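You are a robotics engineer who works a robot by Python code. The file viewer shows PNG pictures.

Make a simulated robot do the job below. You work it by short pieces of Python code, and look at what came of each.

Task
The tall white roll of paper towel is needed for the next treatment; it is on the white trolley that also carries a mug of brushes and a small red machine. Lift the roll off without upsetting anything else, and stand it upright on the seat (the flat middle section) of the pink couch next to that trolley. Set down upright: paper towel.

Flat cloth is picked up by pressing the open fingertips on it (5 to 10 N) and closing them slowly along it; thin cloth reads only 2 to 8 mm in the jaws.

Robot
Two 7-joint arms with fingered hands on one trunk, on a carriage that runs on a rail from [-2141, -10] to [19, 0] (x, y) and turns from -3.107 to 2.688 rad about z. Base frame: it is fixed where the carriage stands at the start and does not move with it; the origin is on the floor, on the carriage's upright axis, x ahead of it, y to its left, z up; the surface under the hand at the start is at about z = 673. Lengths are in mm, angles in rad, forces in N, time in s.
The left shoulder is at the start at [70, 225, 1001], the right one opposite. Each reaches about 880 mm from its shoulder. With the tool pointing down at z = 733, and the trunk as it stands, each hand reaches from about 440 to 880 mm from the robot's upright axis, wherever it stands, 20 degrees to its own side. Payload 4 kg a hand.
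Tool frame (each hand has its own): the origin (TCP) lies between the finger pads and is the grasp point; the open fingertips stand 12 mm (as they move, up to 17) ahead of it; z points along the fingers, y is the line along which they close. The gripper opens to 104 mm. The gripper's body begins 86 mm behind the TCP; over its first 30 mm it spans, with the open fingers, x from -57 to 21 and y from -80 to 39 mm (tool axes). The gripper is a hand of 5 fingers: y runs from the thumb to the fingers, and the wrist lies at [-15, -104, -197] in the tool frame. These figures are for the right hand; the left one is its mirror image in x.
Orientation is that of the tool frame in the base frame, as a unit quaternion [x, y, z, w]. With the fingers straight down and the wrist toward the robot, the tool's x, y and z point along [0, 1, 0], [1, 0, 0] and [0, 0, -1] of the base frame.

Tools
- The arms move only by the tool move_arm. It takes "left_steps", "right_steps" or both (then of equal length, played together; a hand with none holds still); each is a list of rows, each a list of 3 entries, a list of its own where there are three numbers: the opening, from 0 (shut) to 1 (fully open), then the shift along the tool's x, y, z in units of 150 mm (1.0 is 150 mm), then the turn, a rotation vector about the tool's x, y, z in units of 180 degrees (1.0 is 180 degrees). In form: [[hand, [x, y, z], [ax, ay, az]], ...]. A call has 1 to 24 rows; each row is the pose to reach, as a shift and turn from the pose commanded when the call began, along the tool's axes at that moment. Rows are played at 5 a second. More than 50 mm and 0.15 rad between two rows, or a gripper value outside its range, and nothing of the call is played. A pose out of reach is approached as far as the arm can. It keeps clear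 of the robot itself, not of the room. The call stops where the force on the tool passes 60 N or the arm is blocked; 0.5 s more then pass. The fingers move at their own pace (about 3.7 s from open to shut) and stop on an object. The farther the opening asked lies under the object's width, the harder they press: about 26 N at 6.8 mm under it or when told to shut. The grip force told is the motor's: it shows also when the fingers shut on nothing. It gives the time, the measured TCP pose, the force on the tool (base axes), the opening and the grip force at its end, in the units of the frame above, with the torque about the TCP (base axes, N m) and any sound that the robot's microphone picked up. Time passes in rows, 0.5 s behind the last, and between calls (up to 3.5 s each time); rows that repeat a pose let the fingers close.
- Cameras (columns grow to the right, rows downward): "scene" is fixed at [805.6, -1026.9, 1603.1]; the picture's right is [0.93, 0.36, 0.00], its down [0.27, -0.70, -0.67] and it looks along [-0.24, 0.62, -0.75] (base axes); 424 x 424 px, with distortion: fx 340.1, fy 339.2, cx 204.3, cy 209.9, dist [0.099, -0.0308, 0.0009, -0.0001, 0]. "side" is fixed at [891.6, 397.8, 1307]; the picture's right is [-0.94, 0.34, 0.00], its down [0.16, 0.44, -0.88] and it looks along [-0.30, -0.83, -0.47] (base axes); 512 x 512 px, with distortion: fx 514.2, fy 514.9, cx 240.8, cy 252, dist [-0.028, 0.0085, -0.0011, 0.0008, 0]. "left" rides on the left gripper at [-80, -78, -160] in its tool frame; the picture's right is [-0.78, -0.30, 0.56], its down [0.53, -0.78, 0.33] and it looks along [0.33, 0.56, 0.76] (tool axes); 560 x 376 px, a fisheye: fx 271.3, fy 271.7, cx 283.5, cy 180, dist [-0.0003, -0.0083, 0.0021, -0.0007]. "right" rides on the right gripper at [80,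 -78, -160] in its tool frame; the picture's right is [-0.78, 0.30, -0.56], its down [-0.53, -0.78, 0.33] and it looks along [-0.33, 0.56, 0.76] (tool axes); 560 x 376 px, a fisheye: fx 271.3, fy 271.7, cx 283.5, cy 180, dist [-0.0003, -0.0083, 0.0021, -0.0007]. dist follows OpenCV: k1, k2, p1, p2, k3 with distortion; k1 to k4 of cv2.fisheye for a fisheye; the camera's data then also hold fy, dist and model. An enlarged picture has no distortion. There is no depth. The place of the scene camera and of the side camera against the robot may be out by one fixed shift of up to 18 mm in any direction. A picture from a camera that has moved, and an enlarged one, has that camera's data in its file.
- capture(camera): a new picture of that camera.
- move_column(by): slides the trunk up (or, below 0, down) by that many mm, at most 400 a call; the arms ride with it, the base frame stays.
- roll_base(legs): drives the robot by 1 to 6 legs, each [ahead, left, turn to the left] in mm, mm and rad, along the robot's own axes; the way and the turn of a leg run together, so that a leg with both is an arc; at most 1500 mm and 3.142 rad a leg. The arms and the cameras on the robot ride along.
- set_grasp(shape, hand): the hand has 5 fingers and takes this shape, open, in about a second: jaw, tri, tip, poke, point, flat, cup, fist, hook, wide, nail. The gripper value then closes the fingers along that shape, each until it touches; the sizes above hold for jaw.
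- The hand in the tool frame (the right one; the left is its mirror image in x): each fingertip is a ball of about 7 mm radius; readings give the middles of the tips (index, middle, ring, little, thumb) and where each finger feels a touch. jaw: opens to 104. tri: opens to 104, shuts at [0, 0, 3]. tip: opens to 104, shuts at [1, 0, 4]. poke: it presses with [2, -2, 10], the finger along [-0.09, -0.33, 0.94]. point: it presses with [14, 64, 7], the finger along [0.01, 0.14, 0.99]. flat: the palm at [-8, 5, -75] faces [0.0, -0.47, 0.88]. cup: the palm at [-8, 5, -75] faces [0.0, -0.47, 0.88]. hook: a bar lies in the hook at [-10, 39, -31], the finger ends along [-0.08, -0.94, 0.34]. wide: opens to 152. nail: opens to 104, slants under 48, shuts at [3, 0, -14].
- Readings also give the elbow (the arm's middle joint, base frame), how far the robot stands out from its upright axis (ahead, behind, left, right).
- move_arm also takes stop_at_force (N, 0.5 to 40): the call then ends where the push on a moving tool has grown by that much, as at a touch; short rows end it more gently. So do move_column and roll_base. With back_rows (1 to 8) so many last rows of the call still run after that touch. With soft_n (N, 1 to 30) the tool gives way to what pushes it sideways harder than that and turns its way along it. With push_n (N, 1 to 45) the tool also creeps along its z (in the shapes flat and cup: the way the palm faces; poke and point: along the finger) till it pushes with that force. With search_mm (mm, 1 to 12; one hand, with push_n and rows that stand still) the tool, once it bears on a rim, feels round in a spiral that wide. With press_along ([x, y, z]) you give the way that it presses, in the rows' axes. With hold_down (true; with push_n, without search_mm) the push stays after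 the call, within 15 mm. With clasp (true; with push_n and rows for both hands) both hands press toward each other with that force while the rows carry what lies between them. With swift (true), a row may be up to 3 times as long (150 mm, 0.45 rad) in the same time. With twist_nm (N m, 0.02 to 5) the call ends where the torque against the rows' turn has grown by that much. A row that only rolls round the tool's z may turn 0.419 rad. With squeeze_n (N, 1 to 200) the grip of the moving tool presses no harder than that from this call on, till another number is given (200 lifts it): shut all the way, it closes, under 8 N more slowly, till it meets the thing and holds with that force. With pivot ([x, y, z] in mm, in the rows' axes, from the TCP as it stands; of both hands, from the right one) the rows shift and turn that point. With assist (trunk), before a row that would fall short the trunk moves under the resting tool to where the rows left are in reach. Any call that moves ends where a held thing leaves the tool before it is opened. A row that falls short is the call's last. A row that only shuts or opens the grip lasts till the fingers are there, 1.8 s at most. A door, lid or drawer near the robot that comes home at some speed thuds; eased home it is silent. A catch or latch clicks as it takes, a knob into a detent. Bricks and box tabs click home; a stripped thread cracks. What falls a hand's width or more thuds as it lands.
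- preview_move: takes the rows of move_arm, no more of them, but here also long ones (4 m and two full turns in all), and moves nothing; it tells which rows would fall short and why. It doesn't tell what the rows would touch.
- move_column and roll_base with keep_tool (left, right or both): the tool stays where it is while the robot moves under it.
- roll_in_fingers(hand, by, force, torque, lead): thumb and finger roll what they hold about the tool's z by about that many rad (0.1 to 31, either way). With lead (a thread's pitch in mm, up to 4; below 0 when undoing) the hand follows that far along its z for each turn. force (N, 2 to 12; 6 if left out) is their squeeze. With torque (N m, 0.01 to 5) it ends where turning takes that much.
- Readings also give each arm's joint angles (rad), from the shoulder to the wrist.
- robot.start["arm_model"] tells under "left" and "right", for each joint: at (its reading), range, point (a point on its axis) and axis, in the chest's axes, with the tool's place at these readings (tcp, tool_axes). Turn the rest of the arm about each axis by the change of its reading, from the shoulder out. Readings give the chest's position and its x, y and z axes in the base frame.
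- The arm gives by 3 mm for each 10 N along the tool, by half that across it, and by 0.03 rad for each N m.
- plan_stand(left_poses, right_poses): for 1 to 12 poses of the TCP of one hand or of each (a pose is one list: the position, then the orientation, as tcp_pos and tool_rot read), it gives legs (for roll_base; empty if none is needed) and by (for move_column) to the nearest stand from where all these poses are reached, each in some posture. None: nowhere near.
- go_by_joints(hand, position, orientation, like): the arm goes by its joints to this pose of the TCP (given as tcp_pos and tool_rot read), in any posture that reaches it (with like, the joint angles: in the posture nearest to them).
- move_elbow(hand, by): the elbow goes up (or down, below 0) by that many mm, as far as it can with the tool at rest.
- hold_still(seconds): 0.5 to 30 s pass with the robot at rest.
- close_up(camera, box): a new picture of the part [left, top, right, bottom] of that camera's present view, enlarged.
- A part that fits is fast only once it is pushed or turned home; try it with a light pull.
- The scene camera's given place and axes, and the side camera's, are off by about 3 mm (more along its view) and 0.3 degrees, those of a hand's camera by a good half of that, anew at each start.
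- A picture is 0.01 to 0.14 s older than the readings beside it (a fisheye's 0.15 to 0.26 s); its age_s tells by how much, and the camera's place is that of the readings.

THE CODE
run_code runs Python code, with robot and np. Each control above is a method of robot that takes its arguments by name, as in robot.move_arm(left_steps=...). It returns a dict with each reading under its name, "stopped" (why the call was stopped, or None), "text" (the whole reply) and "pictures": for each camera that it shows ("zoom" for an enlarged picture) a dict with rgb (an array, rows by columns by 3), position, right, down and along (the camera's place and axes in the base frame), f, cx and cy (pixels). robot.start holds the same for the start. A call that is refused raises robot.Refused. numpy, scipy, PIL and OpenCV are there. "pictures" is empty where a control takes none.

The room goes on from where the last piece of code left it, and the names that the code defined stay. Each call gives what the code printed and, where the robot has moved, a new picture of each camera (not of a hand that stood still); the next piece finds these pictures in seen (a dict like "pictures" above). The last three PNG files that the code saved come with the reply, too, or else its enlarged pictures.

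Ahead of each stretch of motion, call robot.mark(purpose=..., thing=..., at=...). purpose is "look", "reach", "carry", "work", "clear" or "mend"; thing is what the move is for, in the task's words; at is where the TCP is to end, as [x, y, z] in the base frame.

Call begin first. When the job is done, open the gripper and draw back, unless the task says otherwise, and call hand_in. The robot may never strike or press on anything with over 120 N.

Request:
begin()

```text
The code runs in /workdir/runs/start0.
t: 0.0
left_tcp_pos: [581.1, -21.5, 1173.7]
left_tool_rot: [0.708, 0.707, -0.001, 0.0]
left_contact_force: [-0.1, -0.8, 1.0]
left_torque: [0.02, 0.0, -0.02]
left_gripper_width: 103.8
left_finger_force: 0.0
left_shape: jaw
left_fingertips: [[-5.2, 58.1, 2.9], [10.5, 59.0, 3.8], [28.8, 59.8, 0.0], [43.1, 57.1, -19.5], [-0.1, -58.9, 1.5]]
left_joint angles: [1.958, -0.051, -0.826, 1.007, 0.887, -2.011, 0.798]
left_elbow: [379.1, 192.6, 1142.4]
right_tcp_pos: [364.6, -462.2, 1036.5]
right_tool_rot: [0.707, 0.707, -0.001, 0.0]
right_contact_force: [-0.1, 0.1, 0.6]
right_torque: [-0.01, 0.0, -0.02]
right_gripper_width: 103.7
right_finger_force: 0.0
right_shape: jaw
right_fingertips: [[5.3, 58.3, 3.1], [-10.9, 59.2, 3.2], [-28.0, 58.8, 0.1], [-43.3, 56.8, -18.6], [0.2, -58.6, 2.9]]
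right_joint angles: [0.148, 1.45, 0.803, 1.995, 1.599, -1.89, 0.354]
right_elbow: [90.7, -562.6, 979.7]
trunk travel left (down, up): [-496.0, 444.0]
robot x, y, heading: [0.1, -0.2, 0.005]
stands out: [658.0, 2362.0, 288.0, 629.0]
chest position: [-0.0, 0.3, 1000.7]
chest axes: [[1.0, 0.0, 0.0], [0.0, 1.0, 0.0], [0.0, 0.0, 1.0]]
at 0 s; pictures: scene, right, left, side
```

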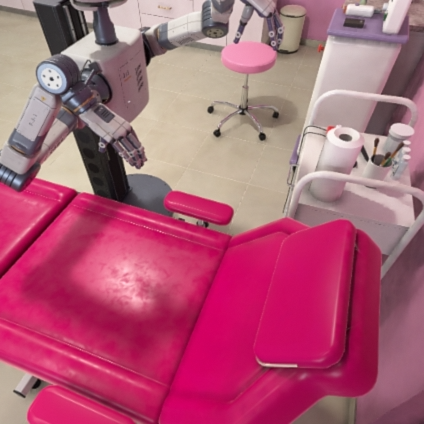

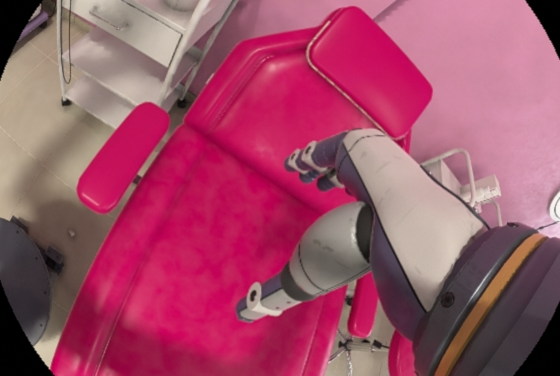

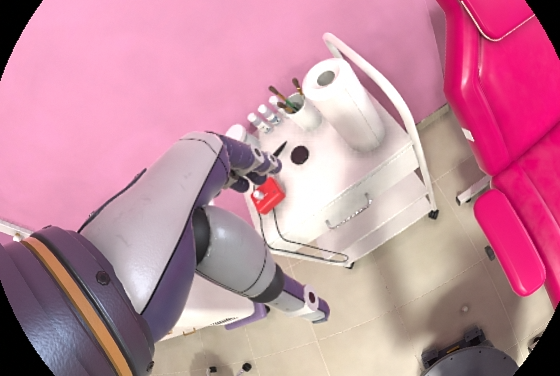

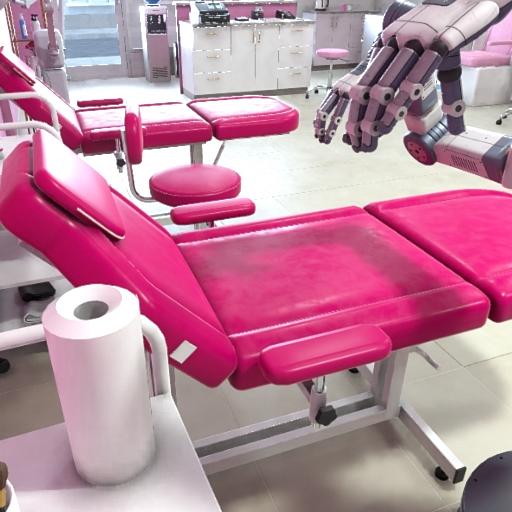

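```python
import pprint
s=robot.start
print({k:v for k,v in s.items() if k not in('pictures','text')})
for k,p in s['pictures'].items():
    print(k,{a:b for a,b in p.items() if a!='rgb'})
z1=robot.close_up(camera='scene',box=[270,80,424,234])
z2=robot.close_up(camera='side',box=[0,262,250,512])
z3=robot.close_up(camera='left',box=[220,20,440,240])
for z in(z1,z2,z3):
    print({a:b for a,b in z['pictures']['zoom'].items() if a!='rgb'}, z['pictures']['zoom']['rgb'].shape)
```

```text
{'stopped': None, 't': 0.0, 'left_tcp_pos': [581.1, -21.5, 1173.7], 'left_tool_rot': [0.708, 0.707, -0.001, 0.0], 'left_contact_force': [-0.1, -0.8, 1.0], 'left_torque': [0.02, 0.0, -0.02], 'left_gripper_width': 103.8, 'left_finger_force': 0.0, 'left_shape': 'jaw', 'left_fingertips': [[-5.2, 58.1, 2.9], [10.5, 59.0, 3.8], [28.8, 59.8, 0.0], [43.1, 57.1, -19.5], [-0.1, -58.9, 1.5]], 'left_joint angles': [1.958, -0.051, -0.826, 1.007, 0.887, -2.011, 0.798], 'left_elbow': [379.1, 192.6, 1142.4], 'right_tcp_pos': [364.6, -462.2, 1036.5], 'right_tool_rot': [0.707, 0.707, -0.001, 0.0], 'right_contact_force': [-0.1, 0.1, 0.6], 'right_torque': [-0.01, 0.0, -0.02], 'right_gripper_width': 103.7, 'right_finger_force': 0.0, 'right_shape': 'jaw', 'right_fingertips': [[5.3, 58.3, 3.1], [-10.9, 59.2, 3.2], [-28.0, 58.8, 0.1], [-43.3, 56.8, -18.6], [0.2, -58.6, 2.9]], 'right_joint angles': [0.148, 1.45, 0.803, 1.995, 1.599, -1.89, 0.354], 'right_elbow': [90.7, -562.6, 979.7], 'trunk travel left (down, up)': [-496.0, 444.0], 'robot x, y, heading': [0.1, -0.2, 0.005], 'stands out': [658.0, 2362.0, 288.0, 629.0], 'chest position': [-0.0, 0.3, 1000.7], 'chest axes': [[1.0, 0.0, 0.0], [0.0, 1.0, 0.0], [0.0, 0.0, 1.0]], 'arm_model': {'left': {'at': [1.95808, -0.05114, -0.82572, 1.00618, 0.88733, -2.0101, 0.79744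], 'range': [[-1.15192, 2.96706], [-0.40143, 2.56563], [-2.56563, 2.56563], [0.03491, 2.51327], [-2.86234, 2.86234], [-2.00713, 2.00713], [-3.00197, 3.00197]], 'point': [[70.0, 155.0, 0.0], [70.0, 225.0, 0.0], [164.3, 219.8, 38.5], [378.6, 192.9, 140.5], [422.8, 133.6, 214.1], [477.0, -7.2, 370.8], [510.1, -7.2, 326.9]], 'axis': [[0.0, -1.0, 0.0], [-0.3778, 0.0, 0.9259], [-0.9247, 0.0511, -0.3773], [0.2456, -0.6771, -0.6936], [-0.249, 0.6475, -0.7203], [-0.5713, -0.6987, -0.4306], [-0.6019, 0.0, 0.7986]], 'slides': [False, False, False, False, False, False, False], 'tcp': [581.5, -22.3, 173.6], 'tool_axes': [[-0.0002, 1.0, -0.0002], [1.0, 0.0002, 0.0001], [0.0001, -0.0002, -1.0]]}, 'right': {'at': [0.14905, 1.45107, 0.80285, 1.99421, 1.59837, -1.89002, 0.35448], 'range': [[-1.15192, 2.96706], [-0.40143, 2.56563], [-2.56563, 2.56563], [0.03491, 2.51327], [-2.86234, 2.86234], [-2.00713, 2.00713], [-3.00197, 3.00197]], 'point': [[70.0, -155.0, 0.0], [70.0, -225.0, 0.0], [71.8, -326.3, -12.1], [87.6, -564.3, -24.0], [146.2, -549.4, 61.0], [259.9, -477.6, 232.2], [293.0, -477.6, 188.2]], 'axis': [[0.0, -1.0, 0.0], [-0.9889, 0.0, -0.1484], [0.0177, -0.9928, -0.1182], [-0.8137, -0.083, 0.5753], [0.5224, 0.3296, 0.7865], [0.2772, -0.9378, 0.2089], [0.6018, -0.0001, -0.7987]], 'slides': [False, False, False, False, False, False, False], 'tcp': [364.3, -462.7, 34.9], 'tool_axes': [[0.0, 1.0, -0.0001], [1.0, 0.0, -0.0001], [-0.0001, -0.0001, -1.0]]}}}
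scene {'position': array([  805.6, -1026.9,  1603.1]), 'right': array([0.9341, 0.3569, 0.    ]), 'down': array([ 0.266 , -0.6963, -0.6667]), 'along': array([-0.2379,  0.6228, -0.7454]), 'f': 340.1, 'cx': 204.3, 'cy': 209.9, 'fy': 339.2, 'dist': array([ 0.099 , -0.0308,  0.0009, -0.0001,  0.    ]), 'model': 'radial', 'age_s': 0.044}
right {'position': array([ 286.1, -382.5, 1196.4]), 'right': array([ 0.2959, -0.7759,  0.5572]), 'down': array([-0.7773, -0.5347, -0.3317]), 'along': array([ 0.5553, -0.3349, -0.7613]), 'f': 271.3, 'cx': 283.5, 'cy': 180.0, 'fy': 271.7, 'dist': array([-0.0003, -0.0083,  0.0021, -0.0007]), 'model': 'fisheye', 'age_s': 0.216}
left {'position': array([ 504.2, -101.8, 1333.4]), 'right': array([-0.2954, -0.7753, -0.5582]), 'down': array([-0.7765,  0.5352, -0.3324]), 'along': array([ 0.5566,  0.3353, -0.7602]), 'f': 271.3, 'cx': 283.5, 'cy': 180.0, 'fy': 271.7, 'dist': array([-0.0003, -0.0083,  0.0021, -0.0007]), 'model': 'fisheye', 'age_s': 0.192}
side {'position': array([ 891.6,  397.8, 1307. ]), 'right': array([-0.9394,  0.3428,  0.    ]), 'down': array([ 0.162 ,  0.444 , -0.8812]), 'along': array([-0.3021, -0.8278, -0.4727]), 'f': 514.2, 'cx': 240.8, 'cy': 252.0, 'fy': 514.9, 'dist': array([-0.028 ,  0.0085, -0.0011,  0.0008,  0.    ]), 'model': 'radial', 'age_s': 0.031}
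{'position': array([  805.6, -1026.9,  1603.1]), 'right': array([0.9341, 0.3569, 0.    ]), 'down': array([ 0.266 , -0.6963, -0.6667]), 'along': array([-0.2379,  0.6228, -0.7454]), 'f': 946.9, 'cx': -173.1, 'cy': 356.9, 'age_s': 0.044} (424, 424, 3)
{'position': array([ 891.6,  397.8, 1307. ]), 'right': array([-0.9394,  0.3428,  0.    ]), 'down': array([ 0.162 ,  0.444 , -0.8812]), 'along': array([-0.3021, -0.8278, -0.4727]), 'f': 1038.3, 'cx': 493.3, 'cy': -20.3, 'age_s': 0.031} (512, 512, 3)
{'position': array([ 504.2, -101.8, 1333.4]), 'right': array([-0.2954, -0.7753, -0.5582]), 'down': array([-0.7765,  0.5352, -0.3324]), 'along': array([ 0.5566,  0.3353, -0.7602]), 'f': 542.3, 'cx': 147.3, 'cy': 421.4, 'age_s': 0.192} (560, 560, 3)
at 0 s; pictures: 002_zoom.png, 003_zoom.png, 004_zoom.png
```

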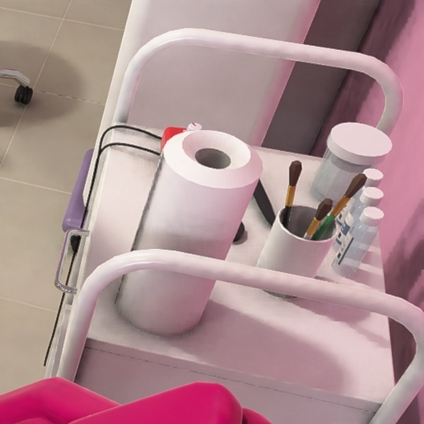

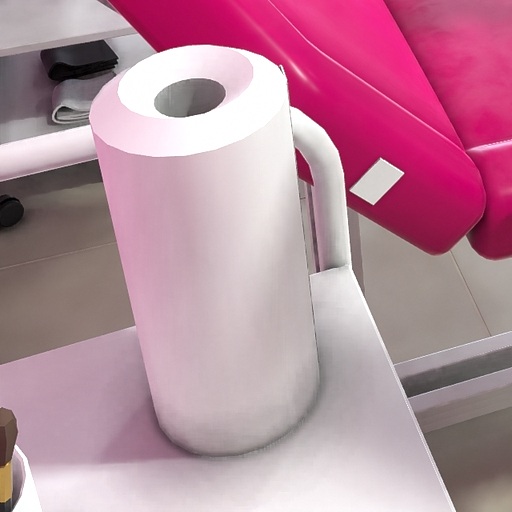

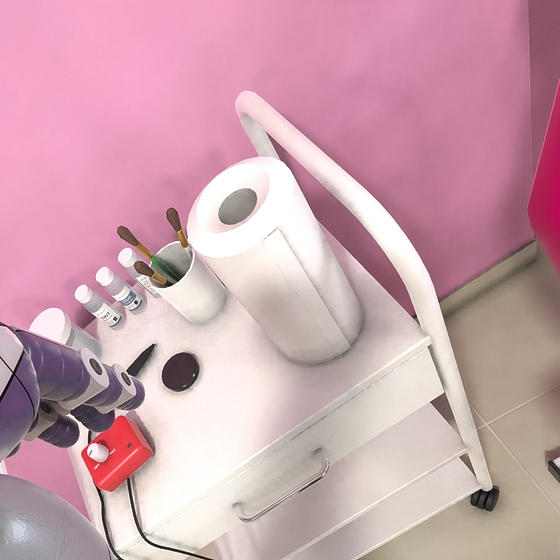

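```python
import cv2
from PIL import Image
from scipy.spatial.transform import Rotation as Rot
Z1,Z2,Z3=[z['pictures']['zoom'] for z in(z1,z2,z3)]
P=s['pictures']
def ray(c,u,v):
    K=np.array([[c['f'],0,c['cx']],[0,c.get('fy',c['f']),c['cy']],[0,0,1.]])
    pt=np.array([[[u,v]]],float)
    if c.get('model')=='fisheye': x,y=cv2.fisheye.undistortPoints(pt,K,np.array(c['dist']))[0,0]
    elif c.get('model')=='radial': x,y=cv2.undistortPoints(pt,K,np.array(c['dist']))[0,0]
    else: x,y=(u-c['cx'])/c['f'],(v-c['cy'])/c['f']
    d=x*np.array(c['right'])+y*np.array(c['down'])+np.array(c['along'])
    return np.array(c['position'],float),d/np.linalg.norm(d)
def proj(c,X):
    X=np.atleast_2d(X).astype(float)-c['position']
    Q=np.stack([X@c['right'],X@c['down'],X@c['along']],1)
    K=np.array([[c['f'],0,c['cx']],[0,c.get('fy',c['f']),c['cy']],[0,0,1.]])
    if c.get('model')=='fisheye': return cv2.fisheye.projectPoints(Q[:,None],np.zeros(3),np.zeros(3),K,np.array(c['dist']))[0][:,0]
    return cv2.projectPoints(Q,np.zeros(3),np.zeros(3),K,np.array(c.get('dist',np.zeros(5)),float))[0][:,0]
def tri(*obs):
    A=np.zeros((3,3));b=np.zeros(3);R=[]
    for c,u,v in obs:
        o,d=ray(c,u,v);M=np.eye(3)-np.outer(d,d);A+=M;b+=M@o;R.append((o,M))
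    X=np.linalg.solve(A,b)
    return X.round(1),[round(np.linalg.norm(M@(X-o)),1) for o,M in R]
def onz(c,u,v,z):
    o,d=ray(c,u,v);return (o+d*(z-o[2])/d[2]).round(1)
print('hole',tri((Z1,212,158),(Z2,190,97),(Z3,237.5,206)))
print('hole',tri((Z2,190,97),(Z3,237.5,206)))
print('hole',tri((Z1,212,158),(Z2,190,97)))
print('trolley corner',tri((Z2,350,266),(Z3,431,339)))
print('dark disc',tri((Z1,238,233),(Z3,180,372)))
za=robot.close_up(camera='scene',box=[0,160,264,424])['pictures']['zoom']
zb=robot.close_up(camera='side',box=[160,120,512,472])['pictures']['zoom']
zc=robot.close_up(camera='right',box=[30,40,366,376])['pictures']['zoom']
```

```text
hole (array([ 890.6, -101.1,  987.7]), [np.float64(3.0), np.float64(6.6), np.float64(4.9)])
hole (array([ 889.5, -102.3,  986.3]), [np.float64(5.5), np.float64(5.5)])
hole (array([889.8, -95.1, 986. ]), [np.float64(3.5), np.float64(3.5)])
trolley corner (array([ 797.3, -185.3,  758.3]), [np.float64(5.8), np.float64(5.8)])
dark disc (array([971.7,  82.9, 756.7]), [np.float64(6.1), np.float64(6.1)])
at 0 s; pictures: 005_zoom.png, 006_zoom.png, 007_zoom.png
```

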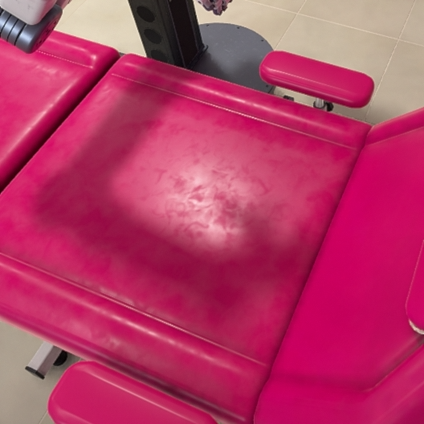

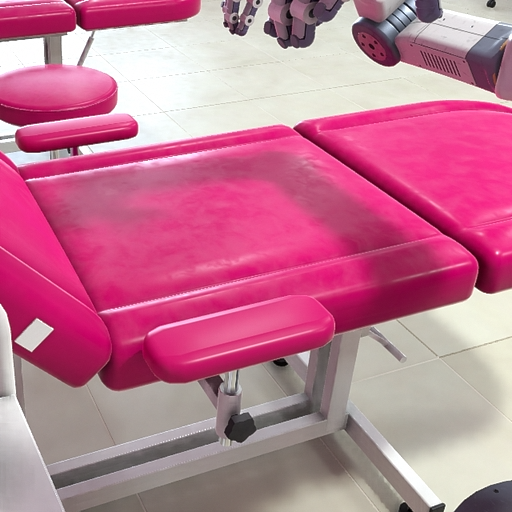

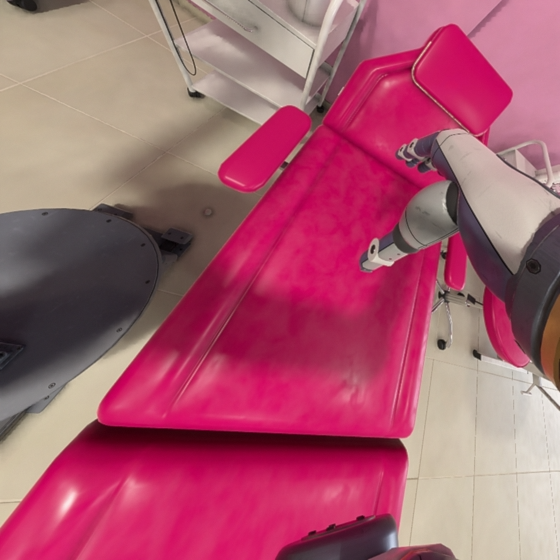

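```python
print('seam corners')
print('near-foot',tri((za,111,74),(zb,443,235),(zc,165,419)))
print('near-head',tri((za,361,149),(zb,98,311),(zc,336,140)))
print('far-head',tri((za,268,365),(zb,24,181)))
print('far-foot',tri((zb,299,135),(zc,391,431)))
for n,c,pts in(('a',za,[(111,74),(361,149),(268,365),(0,253)]),('b',zb,[(443,235),(98,311),(24,181),(299,135)]),('c',zc,[(165,419),(336,140),(391,431)])):
    print(n,[onz(c,*p,673) for p in pts])
print('armrest', tri((za,316,76),(zb,240,330),(zc,265,148)))
print('pillow',tri((P['scene'],345,222),(P['side'],40,132),(P['right'],352,8)))
def up(c,name,k=2):
    Image.fromarray(c['rgb']).resize((c['rgb'].shape[1]*k,c['rgb'].shape[0]*k),Image.LANCZOS).save(name)
up(Z1,'a.png');up(Z2,'b.png');up(Z3,'c.png')
```

```text
seam corners
near-foot (array([  38.5, -400.6,  667.8]), [np.float64(5.8), np.float64(8.8), np.float64(11.3)])
near-head (array([ 631.2, -391.5,  666.5]), [np.float64(7.2), np.float64(4.3), np.float64(7.6)])
far-head (array([ 632.1, -823.7,  665.5]), [np.float64(0.1), np.float64(0.1)])
far-foot (array([  37.8, -835.9,  668. ]), [np.float64(9.5), np.float64(9.5)])
a [array([  46.1, -399.3,  673. ]), array([ 638.8, -392.7,  673. ]), array([ 633.3, -825.3,  673. ]), array([ 118.6, -827.9,  673. ])]
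b [array([  38.8, -388.3,  673. ]), array([ 632.3, -390.3,  673. ]), array([ 635.2, -809.5,  673. ]), array([  40. , -816.5,  673. ])]
c [array([  43.8, -411.2,  673. ]), array([ 618. , -391.5,  673. ]), array([  46.2, -839.3,  673. ])]
armrest (array([ 481.3, -261.7,  692.5]), [np.float64(8.1), np.float64(2.2), np.float64(7.5)])
pillow (array([ 912.9, -480.7, 1051.5]), [np.float64(9.4), np.float64(35.1), np.float64(32.4)])
at 0 s; pictures: a.png, b.png, c.png
```

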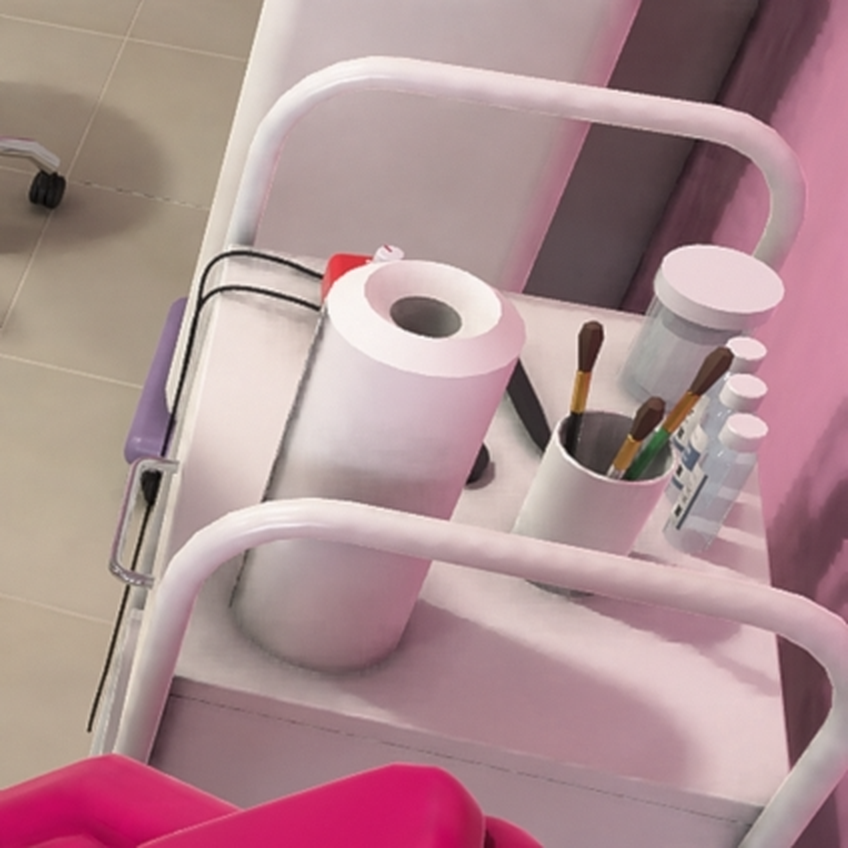

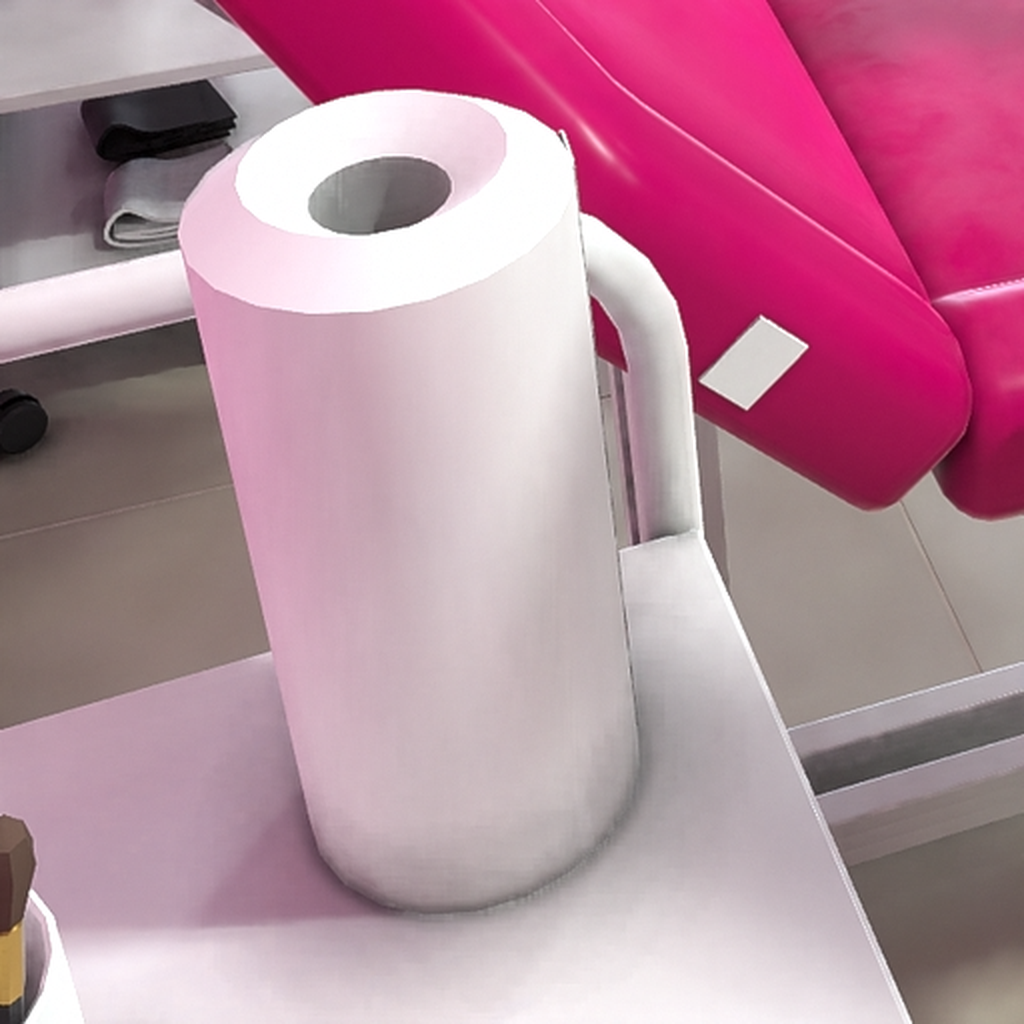

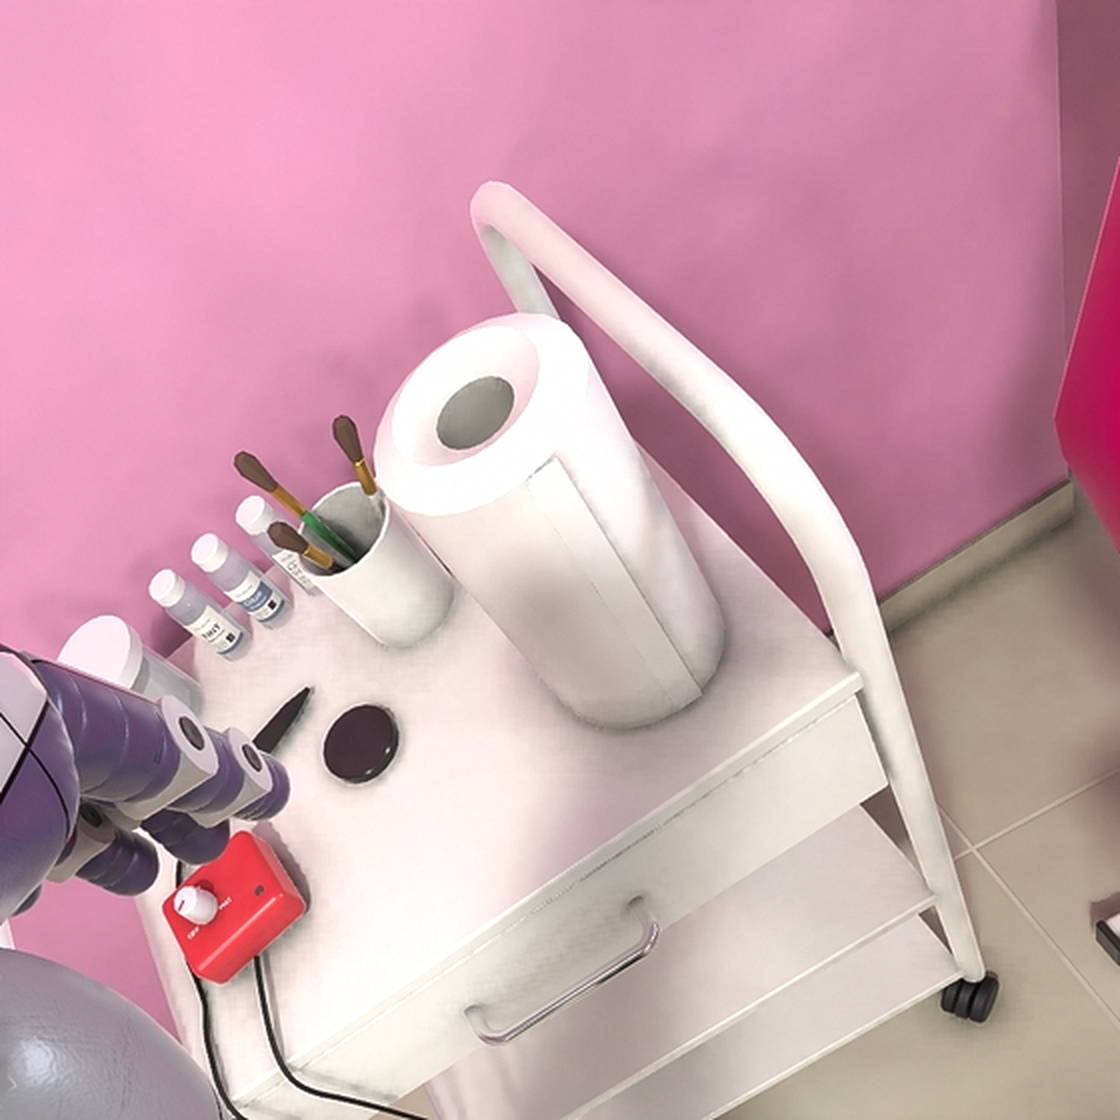

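```python
from scipy.optimize import least_squares
# circle points (2x pictures)
def h(p): return [((u+.5)/2-.5,(v+.5)/2-.5) for u,v in p]
outer={0:h([(326,305),(335,333),(365,357),(410,373),(460,377),(500,368),(521,350),(524,330)]),
       1:h([(179,235),(190,270),(225,296),(280,311),(345,314),(410,306),(470,285),(520,258),(558,222),(576,185)]),
       2:h([(375,470),(385,497),(410,513),(450,513),(490,500),(530,474),(565,437),(586,395),(588,360),(575,333),(550,317)])}
hole={0:h([(390,313),(425,296),(462,321),(428,338)]),1:h([(308,205),(380,157),(452,186),(375,234),(330,229),(425,162)]),2:h([(438,428),(460,449),(500,430),(514,395),(495,376),(458,391)])}
sil={0:h([(300,385),(245,560),(500,405),(460,500),(420,595)]),1:h([(200,340),(240,510),(275,660),(305,800),(590,290),(620,570)]),2:h([(420,540),(470,605),(530,680),(610,400),(660,505),(705,595)])}
Zs=[Z1,Z2,Z3]
def res(p):
    cx,cy,zt,r,zh,rh=p[:6];sh=p[6:9];out=[]
    for i,c in enumerate(Zs):
        d0=(sh if i<2 else 0)+p[9+3*i:12+3*i]
        for pts,z,rr in((outer[i],zt,r),(hole[i],zh,rh)):
            for u,v in pts:
                o,d=ray(c,u,v);o=o+d0;X=o+d*(z-o[2])/d[2];out.append(np.hypot(X[0]-cx,X[1]-cy)-rr)
        for u,v in sil[i]:
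            o,d=ray(c,u,v);o=o+d0;n=np.array([-d[1],d[0]]);n/=np.linalg.norm(n);out.append(abs(n@(np.array([cx,cy])-o[:2]))-r)
    return np.r_[out,sh/10,p[9:15]/4,p[15:18]/2]
f=least_squares(res,np.r_[890,-101,988,52,988,19,np.zeros(12)])
print(f.x.round(1),np.abs(f.fun).max())
def t2(*o): return tri(*[(c,u/2,v/2) for c,u,v in o])
print('mug rim',t2((Z1,615,447),(Z3,343,528)))
print('brushes',t2((Z1,591,325),(Z3,272,528)),t2((Z1,727,350),(Z3,240,456)),t2((Z1,657,400),(Z3,342,420)))
print('base',onz(Z3,640/2,728/2,757),onz(Z2,450/2,912/2,757),onz(Z1,330/2,672/2,757))
print('red',t2((Z1,388,252),(Z3,193,903)))
print('jar',t2((Z1,720,280),(Z3,98,652)))
def ony(c,u,v,y):
    o,d=ray(c,u,v);return (o+d*(y-o[1])/d[1]).round(1)
for y in(-185,-195,-205):
    print(y,[ony(Z1,u/2,v/2,y) for u,v in[(310,517),(500,555),(760,605),(180,580),(135,740)]],[ony(Z2,u/2,v/2,y) for u,v in[(10,322),(180,288),(650,310),(668,520)]],[ony(Z3,u/2,v/2,y) for u,v in[(600,295),(720,405)]])
```

```text
[ 8.946e+02 -1.029e+02  9.884e+02  5.170e+01  9.887e+02  1.860e+01
  4.300e+00 -6.300e+00  2.000e+00 -3.300e+00  8.000e-01 -6.000e-01
  4.000e+00 -1.800e+00  9.000e-01 -2.000e-01  3.000e-01 -1.000e-01] 4.687326565049148
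mug rim (array([1031.1,   -2. ,  862.2]), [np.float64(0.6), np.float64(0.6)])
brushes (array([994.4,  20.1, 927.4]), [np.float64(0.4), np.float64(0.4)]) (array([1067.6,   20.4,  927.4]), [np.float64(1.3), np.float64(1.3)]) (array([1030.6,  -43.5,  928. ]), [np.float64(1.7), np.float64(1.7)])
base [852.  -81.5 757. ] [901.  -49.2 757. ] [ 909.5 -140.4  757. ]
red (array([882.4, 203.8, 830. ]), [np.float64(2.8), np.float64(2.8)])
jar (array([1087.9,  196.7,  864.8]), [np.float64(0.7), np.float64(0.7)])
-185 [array([ 865.4, -185. ,  907.9]), array([ 963. , -185. ,  912.6]), array([1088.2, -185. ,  919.8]), array([ 808.7, -185. ,  840.7]), array([ 809.3, -185. ,  700.5])] [array([ 999. , -185. ,  906.4]), array([ 949.5, -185. ,  906.5]), array([ 803.3, -185. ,  859. ]), array([ 804.1, -185. ,  762.5])] [array([ 973.9, -185. ,  926.7]), array([ 843.7, -185. ,  953. ])]
-195 [array([ 864.7, -195. ,  916.2]), array([ 961.1, -195. ,  920.8]), array([1084.8, -195. ,  928. ]), array([ 808.7, -195. ,  849.8]), array([ 809.3, -195. ,  711.2])] [array([1000.8, -195. ,  899.5]), array([ 950.4, -195. ,  899.6]), array([ 801.8, -195. ,  851.3]), array([ 802.6, -195. ,  753.1])] [array([1030.4, -195. ,  877.8]), array([ 884.5, -195. ,  907.3])]
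-205 [array([ 863.9, -205. ,  924.4]), array([ 959.3, -205. ,  929. ]), array([1081.5, -205. ,  936.1]), array([ 808.6, -205. ,  858.9]), array([ 809.3, -205. ,  721.9])] [array([1002.7, -205. ,  892.6]), array([ 951.4, -205. ,  892.7]), array([ 800.3, -205. ,  843.6]), array([ 801.1, -205. ,  743.8])] [array([1086.8, -205. ,  828.9]), array([ 925.3, -205. ,  861.6])]
at 0 s; pictures: none, as the robot has not moved
```

```python
def Rside(a):
    a=np.radians(a);z=np.array([np.cos(a),np.sin(a),0]);x=np.array([0,0,-1.]);return Rot.from_matrix(np.stack([x,np.cross(z,x),z],1))
C=np.array([894,-102,935.])
def pose(p,R): return [float(v) for v in p]+[float(v) for v in R.as_quat()]
for ag,ap in((-45,-105),(-50,-110)):
    Rg=Rside(ag);Rp=Rside(ap)
    ps=[pose(C-Rg.apply([0,0,110]),Rg),pose(C+Rg.apply([0,0,10]),Rg),pose(C+[0,0,60],Rg),pose([335,-610,845],Rp),pose([335,-610,950],Rp)]
    print(robot.plan_stand(left_poses=ps[:3])['text'])
    print(robot.plan_stand(left_poses=ps)['text'])
M=s['arm_model']['left']
def fk(q):
    T=np.eye(4);pts=[]
    for i in range(7):
        p=np.array(M['point'][i]);a=np.array(M['axis'][i]);a=a/np.linalg.norm(a)
        pts.append(T[:3,:3]@p+T[:3,3])
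        R=Rot.from_rotvec(a*(q[i]-M['at'][i])).as_matrix();A=np.eye(4);A[:3,:3]=R;A[:3,3]=p-R@p;T=T@A
    return T[:3,:3]@np.array(M['tcp'])+T[:3,3],Rot.from_matrix(T[:3,:3]@np.array(M['tool_axes']).T),pts
lo,hi=np.array(M['range']).T
def ik(p,R,hd,q0,zc=1000.7):
    B=Rot.from_euler('z',hd);pl=B.inv().apply(np.array(p)-[0,0,zc]);Rl=B.inv()*R
    def r(q):
        a,b,_=fk(q);return np.r_[a-pl,300*(b*Rl.inv()).as_rotvec(),1.0*(q-q0)]
    f=least_squares(r,np.clip(q0,lo+1e-3,hi-1e-3),bounds=(lo,hi))
    return f.x,np.linalg.norm(f.fun[:6]),B.apply(fk(f.x)[2][3])+[0,0,zc]
np.set_printoptions(suppress=True,precision=2,linewidth=150)
q=np.array(M['at']);p0=np.array(s['left_tcp_pos']);R0=Rot.from_quat(s['left_tool_rot'])
for hd in np.linspace(0,-.6,7):
    q,e,el=ik(p0,R0,hd,q);print(hd.round(1),q,round(e,1),el)
from scipy.spatial.transform import Slerp
Rg=Rside(-48);pre=C-Rg.apply([0,0,120])
sl=Slerp([0,1],Rot.concatenate([R0,Rg]))
for t in np.linspace(0,1,9):
    q,e,el=ik(p0+(pre-p0)*t,sl(t),-.6,q);print(t,q,round(e,1),el)
```

```text
legs: [[18.8, 0.1, 0.0], [0.0, 0.0, -0.524]]
by: 0.0
legs: [[0.0, 0.0, -1.047]]
by: 0.0
legs: [[18.8, 0.1, 0.0], [0.0, 0.0, -0.524]]
by: 0.0
legs: [[0.0, 0.0, -1.047]]
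by: 0.0
0.0 [ 1.96 -0.04 -0.83  1.01  0.9  -2.01  0.8 ] 0.0 [ 378.64  195.15 1141.6 ]
-0.1 [ 2.    0.13 -0.98  1.13  1.07 -2.01  0.91] 0.0 [ 397.1   214.32 1152.29]
-0.2 [ 2.05  0.29 -1.1   1.24  1.19 -2.01  0.99] 0.0 [ 412.77  228.   1161.53]
-0.3 [ 2.11  0.44 -1.2   1.33  1.29 -2.01  1.05] 0.0 [ 426.02  237.94 1169.37]
-0.4 [ 2.19  0.58 -1.31  1.42  1.37 -2.01  1.1 ] 0.0 [ 436.92  245.06 1175.76]
-0.5 [ 2.29  0.71 -1.43  1.5   1.44 -2.01  1.14] 0.0 [ 445.43  249.93 1180.58]
-0.6 [ 2.42  0.84 -1.58  1.57  1.5  -2.01  1.17] 0.0 [ 451.47  252.92 1183.75]
0.0 [ 2.42  0.84 -1.58  1.57  1.5  -2.01  1.17] 0.0 [ 451.46  252.93 1183.75]
0.125 [ 2.37  0.97 -1.57  1.71  1.42 -1.85  1.33] 0.0 [ 457.36  286.75 1148.9 ]
0.25 [ 2.29  1.11 -1.58  1.83  1.32 -1.67  1.49] 0.0 [ 456.7   317.85 1113.01]
0.375 [ 2.21  1.23 -1.6   1.94  1.18 -1.48  1.67] 0.0 [ 450.2   344.69 1079.24]
0.5 [ 2.11  1.33 -1.64  2.01  1.   -1.28  1.89] 0.0 [ 440.67  365.28 1051.11]
0.625 [ 1.99  1.39 -1.7   2.04  0.74 -1.09  2.18] 0.0 [ 433.22  377.21 1031.09]
0.75 [ 1.85  1.4  -1.74  2.03  0.42 -0.96  2.56] 0.0 [ 433.64  378.08 1018.27]
0.875 [ 1.69  1.36 -1.77  1.95  0.07 -0.93  3.  ] 0.0 [ 444.55  366.4  1007.36]
1.0 [ 0.65  1.15 -0.67  1.83 -0.23 -0.91  3.  ] 0.0 [442.88 339.35 890.75]
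at 0 s; pictures: scene, side
```

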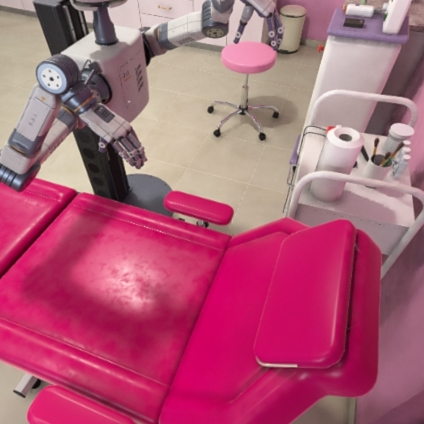

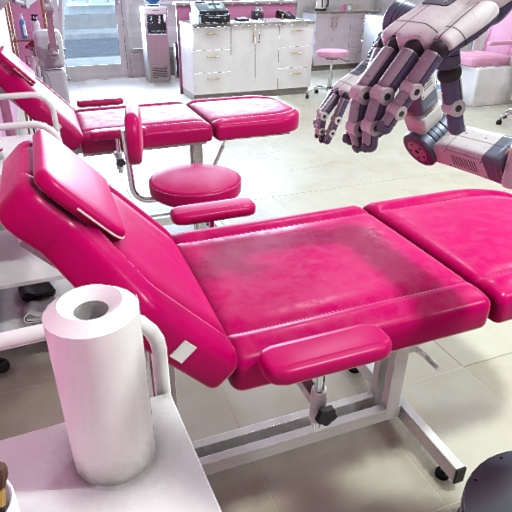

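```python
def rows_from(p0,R0,poses,g):
    out=[]
    for i,(p,R) in enumerate(poses):
        gi=g[i] if hasattr(g,'__len__') else g
        out.append([float(gi),(R0.inv().apply(np.array(p)-p0)/150).tolist(),((R0.inv()*R).as_rotvec()/np.pi).tolist()])
    return out
for hd in(-.3,-.45,-.6):
  for ag in(-48,-60):
    B=Rot.from_euler('z',hd);Rg=Rside(ag);Rp=Rside(-110)
    ps=[(C-Rg.apply([0,0,110]),Rg),(C+Rg.apply([0,0,10]),Rg),(C+[0,0,50],Rg),([680,-150,1000],Rside(-70)),([340,-600,950],Rp),([340,-600,845],Rp)]
    r=robot.preview_move(left_steps=rows_from(B.apply(p0),B*R0,ps,1))
    print(hd,ag,r['text'])
print(r.keys())
```

```text
-0.3 -48 left hand would fall short: row 5, 6 (row 5: the arm would meet the robot's body; short by 56.0 mm and 0.087 rad; no clear posture reaches the last pose from here; with assist the robot looks for a place from which the rows are in reach)
left fingertips at the last pose, as now bent (base frame): [[562.0, -479.0, 851.0], [562.0, -480.0, 834.0], [564.0, -476.0, 817.0], [562.0, -457.0, 802.0], [445.0, -472.0, 845.0]]
-0.3 -60 left hand would fall short: row 5, 6 (row 5: the arm would meet the robot's body; short by 56.0 mm and 0.087 rad; no clear posture reaches the last pose from here; with assist the robot looks for a place from which the rows are in reach)
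left fingertips at the last pose, as now bent (base frame): [[562.0, -479.0, 851.0], [562.0, -480.0, 834.0], [564.0, -476.0, 817.0], [562.0, -457.0, 802.0], [445.0, -472.0, 845.0]]
-0.45 -48 left hand would fall short: row 6 (row 6: the arm would meet the robot's body; short by 23.0 mm and 0.0 rad; another posture of the arm reaches the last pose; with assist the robot looks for a place from which the rows are in reach)
left fingertips at the last pose, as now bent (base frame): [[627.0, -390.0, 852.0], [628.0, -391.0, 835.0], [628.0, -387.0, 818.0], [623.0, -368.0, 803.0], [510.0, -401.0, 845.0]]
-0.45 -60 left hand would fall short: row 6 (row 6: the arm would meet the robot's body; short by 23.0 mm and 0.0 rad; another posture of the arm reaches the last pose; with assist the robot looks for a place from which the rows are in reach)
left fingertips at the last pose, as now bent (base frame): [[627.0, -390.0, 852.0], [628.0, -391.0, 835.0], [628.0, -387.0, 818.0], [623.0, -368.0, 803.0], [510.0, -401.0, 845.0]]
-0.6 -48 every row is in reach
left fingertips at the last pose, as now bent (base frame): [[678.0, -292.0, 852.0], [679.0, -293.0, 835.0], [679.0, -288.0, 818.0], [671.0, -271.0, 803.0], [564.0, -320.0, 846.0]]
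-0.6 -60 every row is in reach
left fingertips at the last pose, as now bent (base frame): [[678.0, -292.0, 852.0], [679.0, -293.0, 835.0], [679.0, -288.0, 818.0], [671.0, -271.0, 803.0], [564.0, -320.0, 846.0]]
dict_keys(['stopped', 'text', 'every row is in reach', 'left fingertips at the last pose, as now bent (base frame)', 'pictures'])
at 0 s; pictures: scene, side
```

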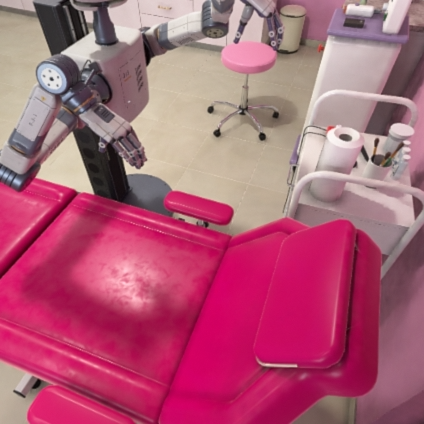

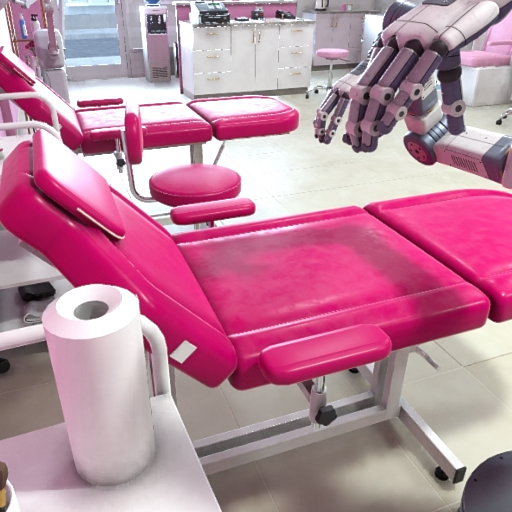

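```python
def ik_el(p,R,hd,q0,ez,zc=1000.7):
    B=Rot.from_euler('z',hd);pl=B.inv().apply(np.array(p)-[0,0,zc]);Rl=B.inv()*R
    def r(q):
        a,b,pts=fk(q);return np.r_[a-pl,300*(b*Rl.inv()).as_rotvec(),.2*(pts[3][2]+zc-ez),.3*(q-q0)]
    l=lo.copy();h_=hi.copy();l[6]=-9;h_[6]=9;h_[5]=0
    f=least_squares(r,np.clip(q0,l+1e-3,h_-1e-3),bounds=(l,h_))
    return f.x,np.linalg.norm(f.fun[:6]),B.apply(fk(f.x)[2][3])+[0,0,zc]
for hd in(-.3,-.45,-.6):
  for ag in(-48,-62):
    Rg=Rside(ag);print(hd,ag)
    for nm,p in(('pre',C-Rg.apply([0,0,100])),('grasp',C+Rg.apply([0,0,10]))):
        for ez in(1000,920,850):
            q,e,el=ik_el(p,Rg,hd,np.array([1.3,.6,-1,1.3,.5,-.6,2.3]),ez);print('   ',nm,q,round(e,1),el)
```

```text
-0.3 -48
    pre [ 1.59  0.71 -1.84  1.49 -0.17 -0.91  3.47] 0.0 [452.9  312.16 999.98]
    pre [ 1.25  0.71 -1.32  1.49 -0.23 -0.86  3.12] 0.0 [440.86 316.49 919.99]
    pre [ 0.98  0.6  -0.88  1.49 -0.26 -0.79  2.79] 0.0 [422.26 293.43 850.  ]
    grasp [ 1.59  0.34 -1.93  0.93 -0.1  -0.71  3.56] 0.0 [473.92 189.02 999.97]
    grasp [ 1.3   0.35 -1.26  0.93 -0.31 -0.65  3.11] 0.0 [464.26 193.74 919.99]
    grasp [ 1.06  0.16 -0.57  0.93 -0.48 -0.53  2.58] 0.0 [435.16 147.16 850.02]
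-0.3 -62
    pre [ 1.59  0.77 -1.85  1.34 -0.44 -0.49  3.71] 0.0 [444.56 332.69 999.96]
    pre [ 1.23  0.77 -1.25  1.34 -0.22 -0.4   3.1 ] 0.0 [432.74 335.21 919.97]
    pre [ 0.96  0.64 -0.75  1.34  0.12 -0.38  2.4 ] 0.0 [417.52 306.3  850.  ]
    grasp [ 1.59  0.4  -1.94  0.89 -0.44 -0.41  3.87] 0.0 [473.56 210.75 999.95]
    grasp [ 1.29  0.41 -1.22  0.89 -0.28 -0.3   3.07] 0.0 [463.63 214.61 919.97]
    grasp [ 1.05  0.19 -0.44  0.89  0.21 -0.29  1.84] 0.0 [436.87 159.71 850.05]
-0.45 -48
    pre [ 1.59  0.96 -1.84  1.64 -0.19 -0.96  3.45] 0.0 [467.4  320.68 999.97]
    pre [ 1.15  0.95 -1.23  1.64 -0.23 -0.91  3.12] 0.0 [454.4  324.95 919.99]
    pre [ 0.84  0.82 -0.75  1.64 -0.24 -0.85  2.81] 0.0 [436.38 304.07 850.  ]
    grasp [ 1.59  0.62 -1.87  1.16 -0.12 -0.81  3.51] 0.0 [499.24 211.25 999.97]
    grasp [ 1.27  0.62 -1.26  1.16 -0.26 -0.76  3.12] 0.0 [488.88 215.97 919.99]
    grasp [ 1.01  0.48 -0.71  1.16 -0.36 -0.67  2.71] 0.0 [466.09 184.59 850.  ]
-0.45 -62
    pre [ 1.6   1.03 -1.85  1.49 -0.43 -0.53  3.66] 0.0 [455.55 342.99 999.96]
    pre [ 1.1   1.01 -1.13  1.49 -0.21 -0.44  3.11] 0.0 [442.93 345.2  919.98]
    pre [ 0.79  0.85 -0.61  1.49  0.08 -0.42  2.5 ] 0.0 [428.52 319.36 850.  ]
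    grasp [ 1.59  0.69 -1.88  1.12 -0.38 -0.49  3.73] 0.0 [495.64 235.01 999.96]
    grasp [ 1.25  0.69 -1.22  1.12 -0.24 -0.4   3.1 ] 0.0 [485.02 238.74 919.98]
    grasp [ 0.99  0.53 -0.63  1.12  0.03 -0.37  2.34] 0.0 [464.73 203.48 850.  ]
-0.6 -48
    pre [ 1.61  1.21 -1.86  1.76 -0.21 -0.99  3.44] 0.0 [474.88 324.69 999.96]
    pre [ 0.92  1.17 -1.    1.76 -0.23 -0.93  3.12] 0.0 [460.84 328.66 920.  ]
    pre [ 0.59  1.   -0.49  1.76 -0.23 -0.87  2.82] 0.0 [443.33 308.86 850.  ]
    grasp [ 1.59  0.89 -1.86  1.34 -0.14 -0.87  3.48] 0.0 [516.44 223.84 999.97]
    grasp [ 1.18  0.87 -1.19  1.34 -0.24 -0.82  3.12] 0.0 [505.31 228.47 919.99]
    grasp [ 0.9   0.72 -0.66  1.34 -0.31 -0.75  2.76] 0.0 [485.  202.6 850. ]
-0.6 -62
    pre [ 1.62  1.29 -1.87  1.61 -0.44 -0.55  3.64] 0.0 [459.99 346.88 999.94]
    pre [ 0.8   1.22 -0.82  1.61 -0.21 -0.46  3.11] 0.0 [446.59 348.58 919.99]
    pre [ 0.5   1.02 -0.31  1.61  0.09 -0.44  2.53] 0.0 [432.97 324.26 850.  ]
    grasp [ 1.59  0.96 -1.86  1.29 -0.36 -0.54  3.66] 0.0 [509.79 248.15 999.96]
    grasp [ 1.15  0.94 -1.13  1.29 -0.23 -0.46  3.11] 0.0 [498.45 251.65 919.98]
    grasp [ 0.86  0.77 -0.56  1.29 -0.   -0.43  2.48] 0.0 [480.53 222.65 850.  ]
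at 0 s; pictures: none, as the robot has not moved
```

```python
def Rg_(a,pitch):
    R=Rside(a)*Rot.from_euler('y',np.radians(pitch));return R
print(Rg_(-50,15).as_matrix())
for hd,ag,pt in((-.45,-52,15),(-.45,-52,20),(-.7,-52,20)):
    Rg=Rg_(ag,pt);print(hd,ag,pt)
    for nm,p,R,h_ in(('pre',C-Rg.apply([0,0,100]),Rg,hd),('grasp',C+Rg.apply([0,0,10]),Rg,hd),('mid',[700,-130,985],Rg_(-70,pt),hd),('place',[340,-600,845],Rg_(-115,pt),min(hd,-.7)),('place2',[340,-600,845],Rg_(-115,pt),-1.2)):
        for ez in(1000,920,850):
            q,e,el=ik_el(p,R,h_,np.array([1.3,.6,-1,1.3,.5,-.6,2.3]),ez);print('   ',nm,q,round(e,1),el)
```

```text
[[-0.17  0.77  0.62]
 [ 0.2   0.64 -0.74]
 [-0.97  0.   -0.26]]
-0.45 -52 15
    pre [ 1.57  1.   -1.58  1.62  0.27 -0.84  2.8 ] 0.0 [460.77 333.65 999.98]
    pre [ 1.14  0.93 -0.96  1.62  0.25 -0.91  2.46] 0.0 [457.01 319.84 920.  ]
    pre [ 0.88  0.73 -0.51  1.62  0.2  -0.97  2.13] 0.0 [447.05 278.98 850.01]
    grasp [ 1.58  0.67 -1.69  1.18  0.25 -0.71  2.89] 0.0 [497.03 227.11 999.98]
    grasp [ 1.25  0.62 -1.07  1.18  0.15 -0.76  2.48] 0.0 [488.72 217.17 920.  ]
    grasp [ 1.02  0.41 -0.49  1.18  0.02 -0.79  2.04] 0.0 [466.29 166.28 850.02]
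    mid [ 1.56  0.99 -1.49  1.94  0.35 -0.89  2.72] 0.0 [463.43 328.61 999.99]
    mid [ 1.15  0.9  -0.97  1.94  0.37 -0.98  2.41] 0.0 [460.89 311.78 920.  ]
    mid [ 0.9   0.72 -0.6   1.94  0.35 -1.07  2.12] 0.0 [448.98 273.67 850.01]
    place [ 1.59 -0.   -1.97  1.37 -0.04 -0.69  3.34] 0.0 [ 446.39 -106.56  999.97]
    place [ 1.33  0.06 -1.62  1.37 -0.02 -0.69  2.9 ] 0.0 [451.3  -86.49 919.99]
    place [ 1.1   0.03 -1.3   1.37 -0.01 -0.68  2.49] 0.0 [426.39 -76.37 850.  ]
    place2 [ 1.6   0.71 -1.97  1.87 -0.09 -0.99  3.29] 0.0 [ 527.26 -158.73  999.98]
    place2 [ 1.25  0.76 -1.53  1.87 -0.09 -0.97  2.97] 0.0 [ 529.84 -134.05  919.99]
    place2 [ 0.95  0.71 -1.14  1.87 -0.09 -0.95  2.67] 0.0 [ 509.55 -117.71  850.  ]
-0.45 -52 20
    pre [ 1.56  0.98 -1.49  1.6   0.42 -0.89  2.6 ] 0.0 [464.17 327.17 999.99]
    pre [ 1.15  0.88 -0.89  1.6   0.35 -1.    2.28] 0.0 [463.02 307.13 920.  ]
    pre [ 0.92  0.67 -0.44  1.6   0.24 -1.08  1.96] 0.0 [454.24 257.29 850.02]
    grasp [ 1.57  0.66 -1.63  1.16  0.38 -0.74  2.69] 0.0 [497.48 224.26 999.98]
    grasp [ 1.25  0.59 -1.01  1.16  0.24 -0.83  2.31] 0.0 [489.7 209.3 920. ]
    grasp [ 1.03  0.35 -0.4   1.16  0.03 -0.87  1.87] 0.0 [465.4  148.02 850.03]
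    mid [ 1.55  0.97 -1.44  1.93  0.47 -0.94  2.56] 0.0 [465.98 323.58 999.99]
    mid [ 1.16  0.87 -0.93  1.93  0.46 -1.06  2.27] 0.0 [465.05 302.48 920.  ]
    mid [ 0.92  0.68 -0.56  1.93  0.4  -1.18  2.  ] 0.0 [453.71 259.1  850.01]
    place [ 1.59  0.01 -1.91  1.37  0.13 -0.69  3.11] 0.0 [ 448.   -104.84  999.98]
    place [ 1.33  0.05 -1.57  1.37  0.13 -0.72  2.69] 0.0 [449.71 -88.35 919.99]
    place [ 1.09  0.01 -1.25  1.37  0.11 -0.75  2.31] 0.0 [421.95 -81.23 850.  ]
    place2 [ 1.59  0.72 -1.91  1.88  0.04 -0.99  3.13] 0.0 [ 528.51 -156.63  999.98]
    place2 [ 1.25  0.76 -1.48  1.88  0.04 -1.    2.81] 0.0 [ 528.81 -136.06  919.99]
    place2 [ 0.95  0.69 -1.1   1.88  0.03 -1.    2.52] 0.0 [ 506.85 -123.1   850.  ]
-0.7 -52 20
    pre [ 1.53  1.4  -1.47  1.79  0.42 -0.92  2.61] 0.0 [470.94 331.38 999.97]
    pre [ 0.68  1.24 -0.41  1.79  0.39 -1.02  2.31] 0.0 [472.04 313.18 920.01]
    pre [ 0.55  0.99 -0.07  1.79  0.32 -1.12  2.02] 0.0 [468.63 269.54 850.01]
    grasp [ 1.57  1.1  -1.62  1.43  0.34 -0.82  2.73] 0.0 [519.52 240.75 999.98]
    grasp [ 1.07  1.01 -0.87  1.43  0.27 -0.9   2.39] 0.0 [513.37 228.68 920.  ]
    grasp [ 0.83  0.8  -0.35  1.43  0.16 -0.96  2.04] 0.0 [498.25 185.67 850.02]
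    mid [ 1.52  1.38 -1.39  2.12  0.49 -0.97  2.58] 0.0 [475.22 325.55 999.97]
    mid [ 0.74  1.22 -0.48  2.12  0.49 -1.09  2.3 ] 0.0 [477.28 305.24 920.01]
    mid [ 0.57  0.98 -0.17  2.12  0.47 -1.22  2.05] 0.0 [471.31 264.35 850.01]
    place [ 1.59  0.01 -1.91  1.37  0.13 -0.69  3.11] 0.0 [ 448.   -104.84  999.98]
    place [ 1.33  0.05 -1.57  1.37  0.13 -0.72  2.69] 0.0 [449.71 -88.35 919.99]
    place [ 1.09  0.01 -1.25  1.37  0.11 -0.75  2.31] 0.0 [421.95 -81.23 850.  ]
    place2 [ 1.59  0.72 -1.91  1.88  0.04 -0.99  3.13] 0.0 [ 528.51 -156.63  999.98]
    place2 [ 1.25  0.76 -1.48  1.88  0.04 -1.    2.81] 0.0 [ 528.81 -136.06  919.99]
    place2 [ 0.95  0.69 -1.1   1.88  0.03 -1.    2.52] 0.0 [ 506.85 -123.1   850.  ]
at 0 s; pictures: none, as the robot has not moved
```

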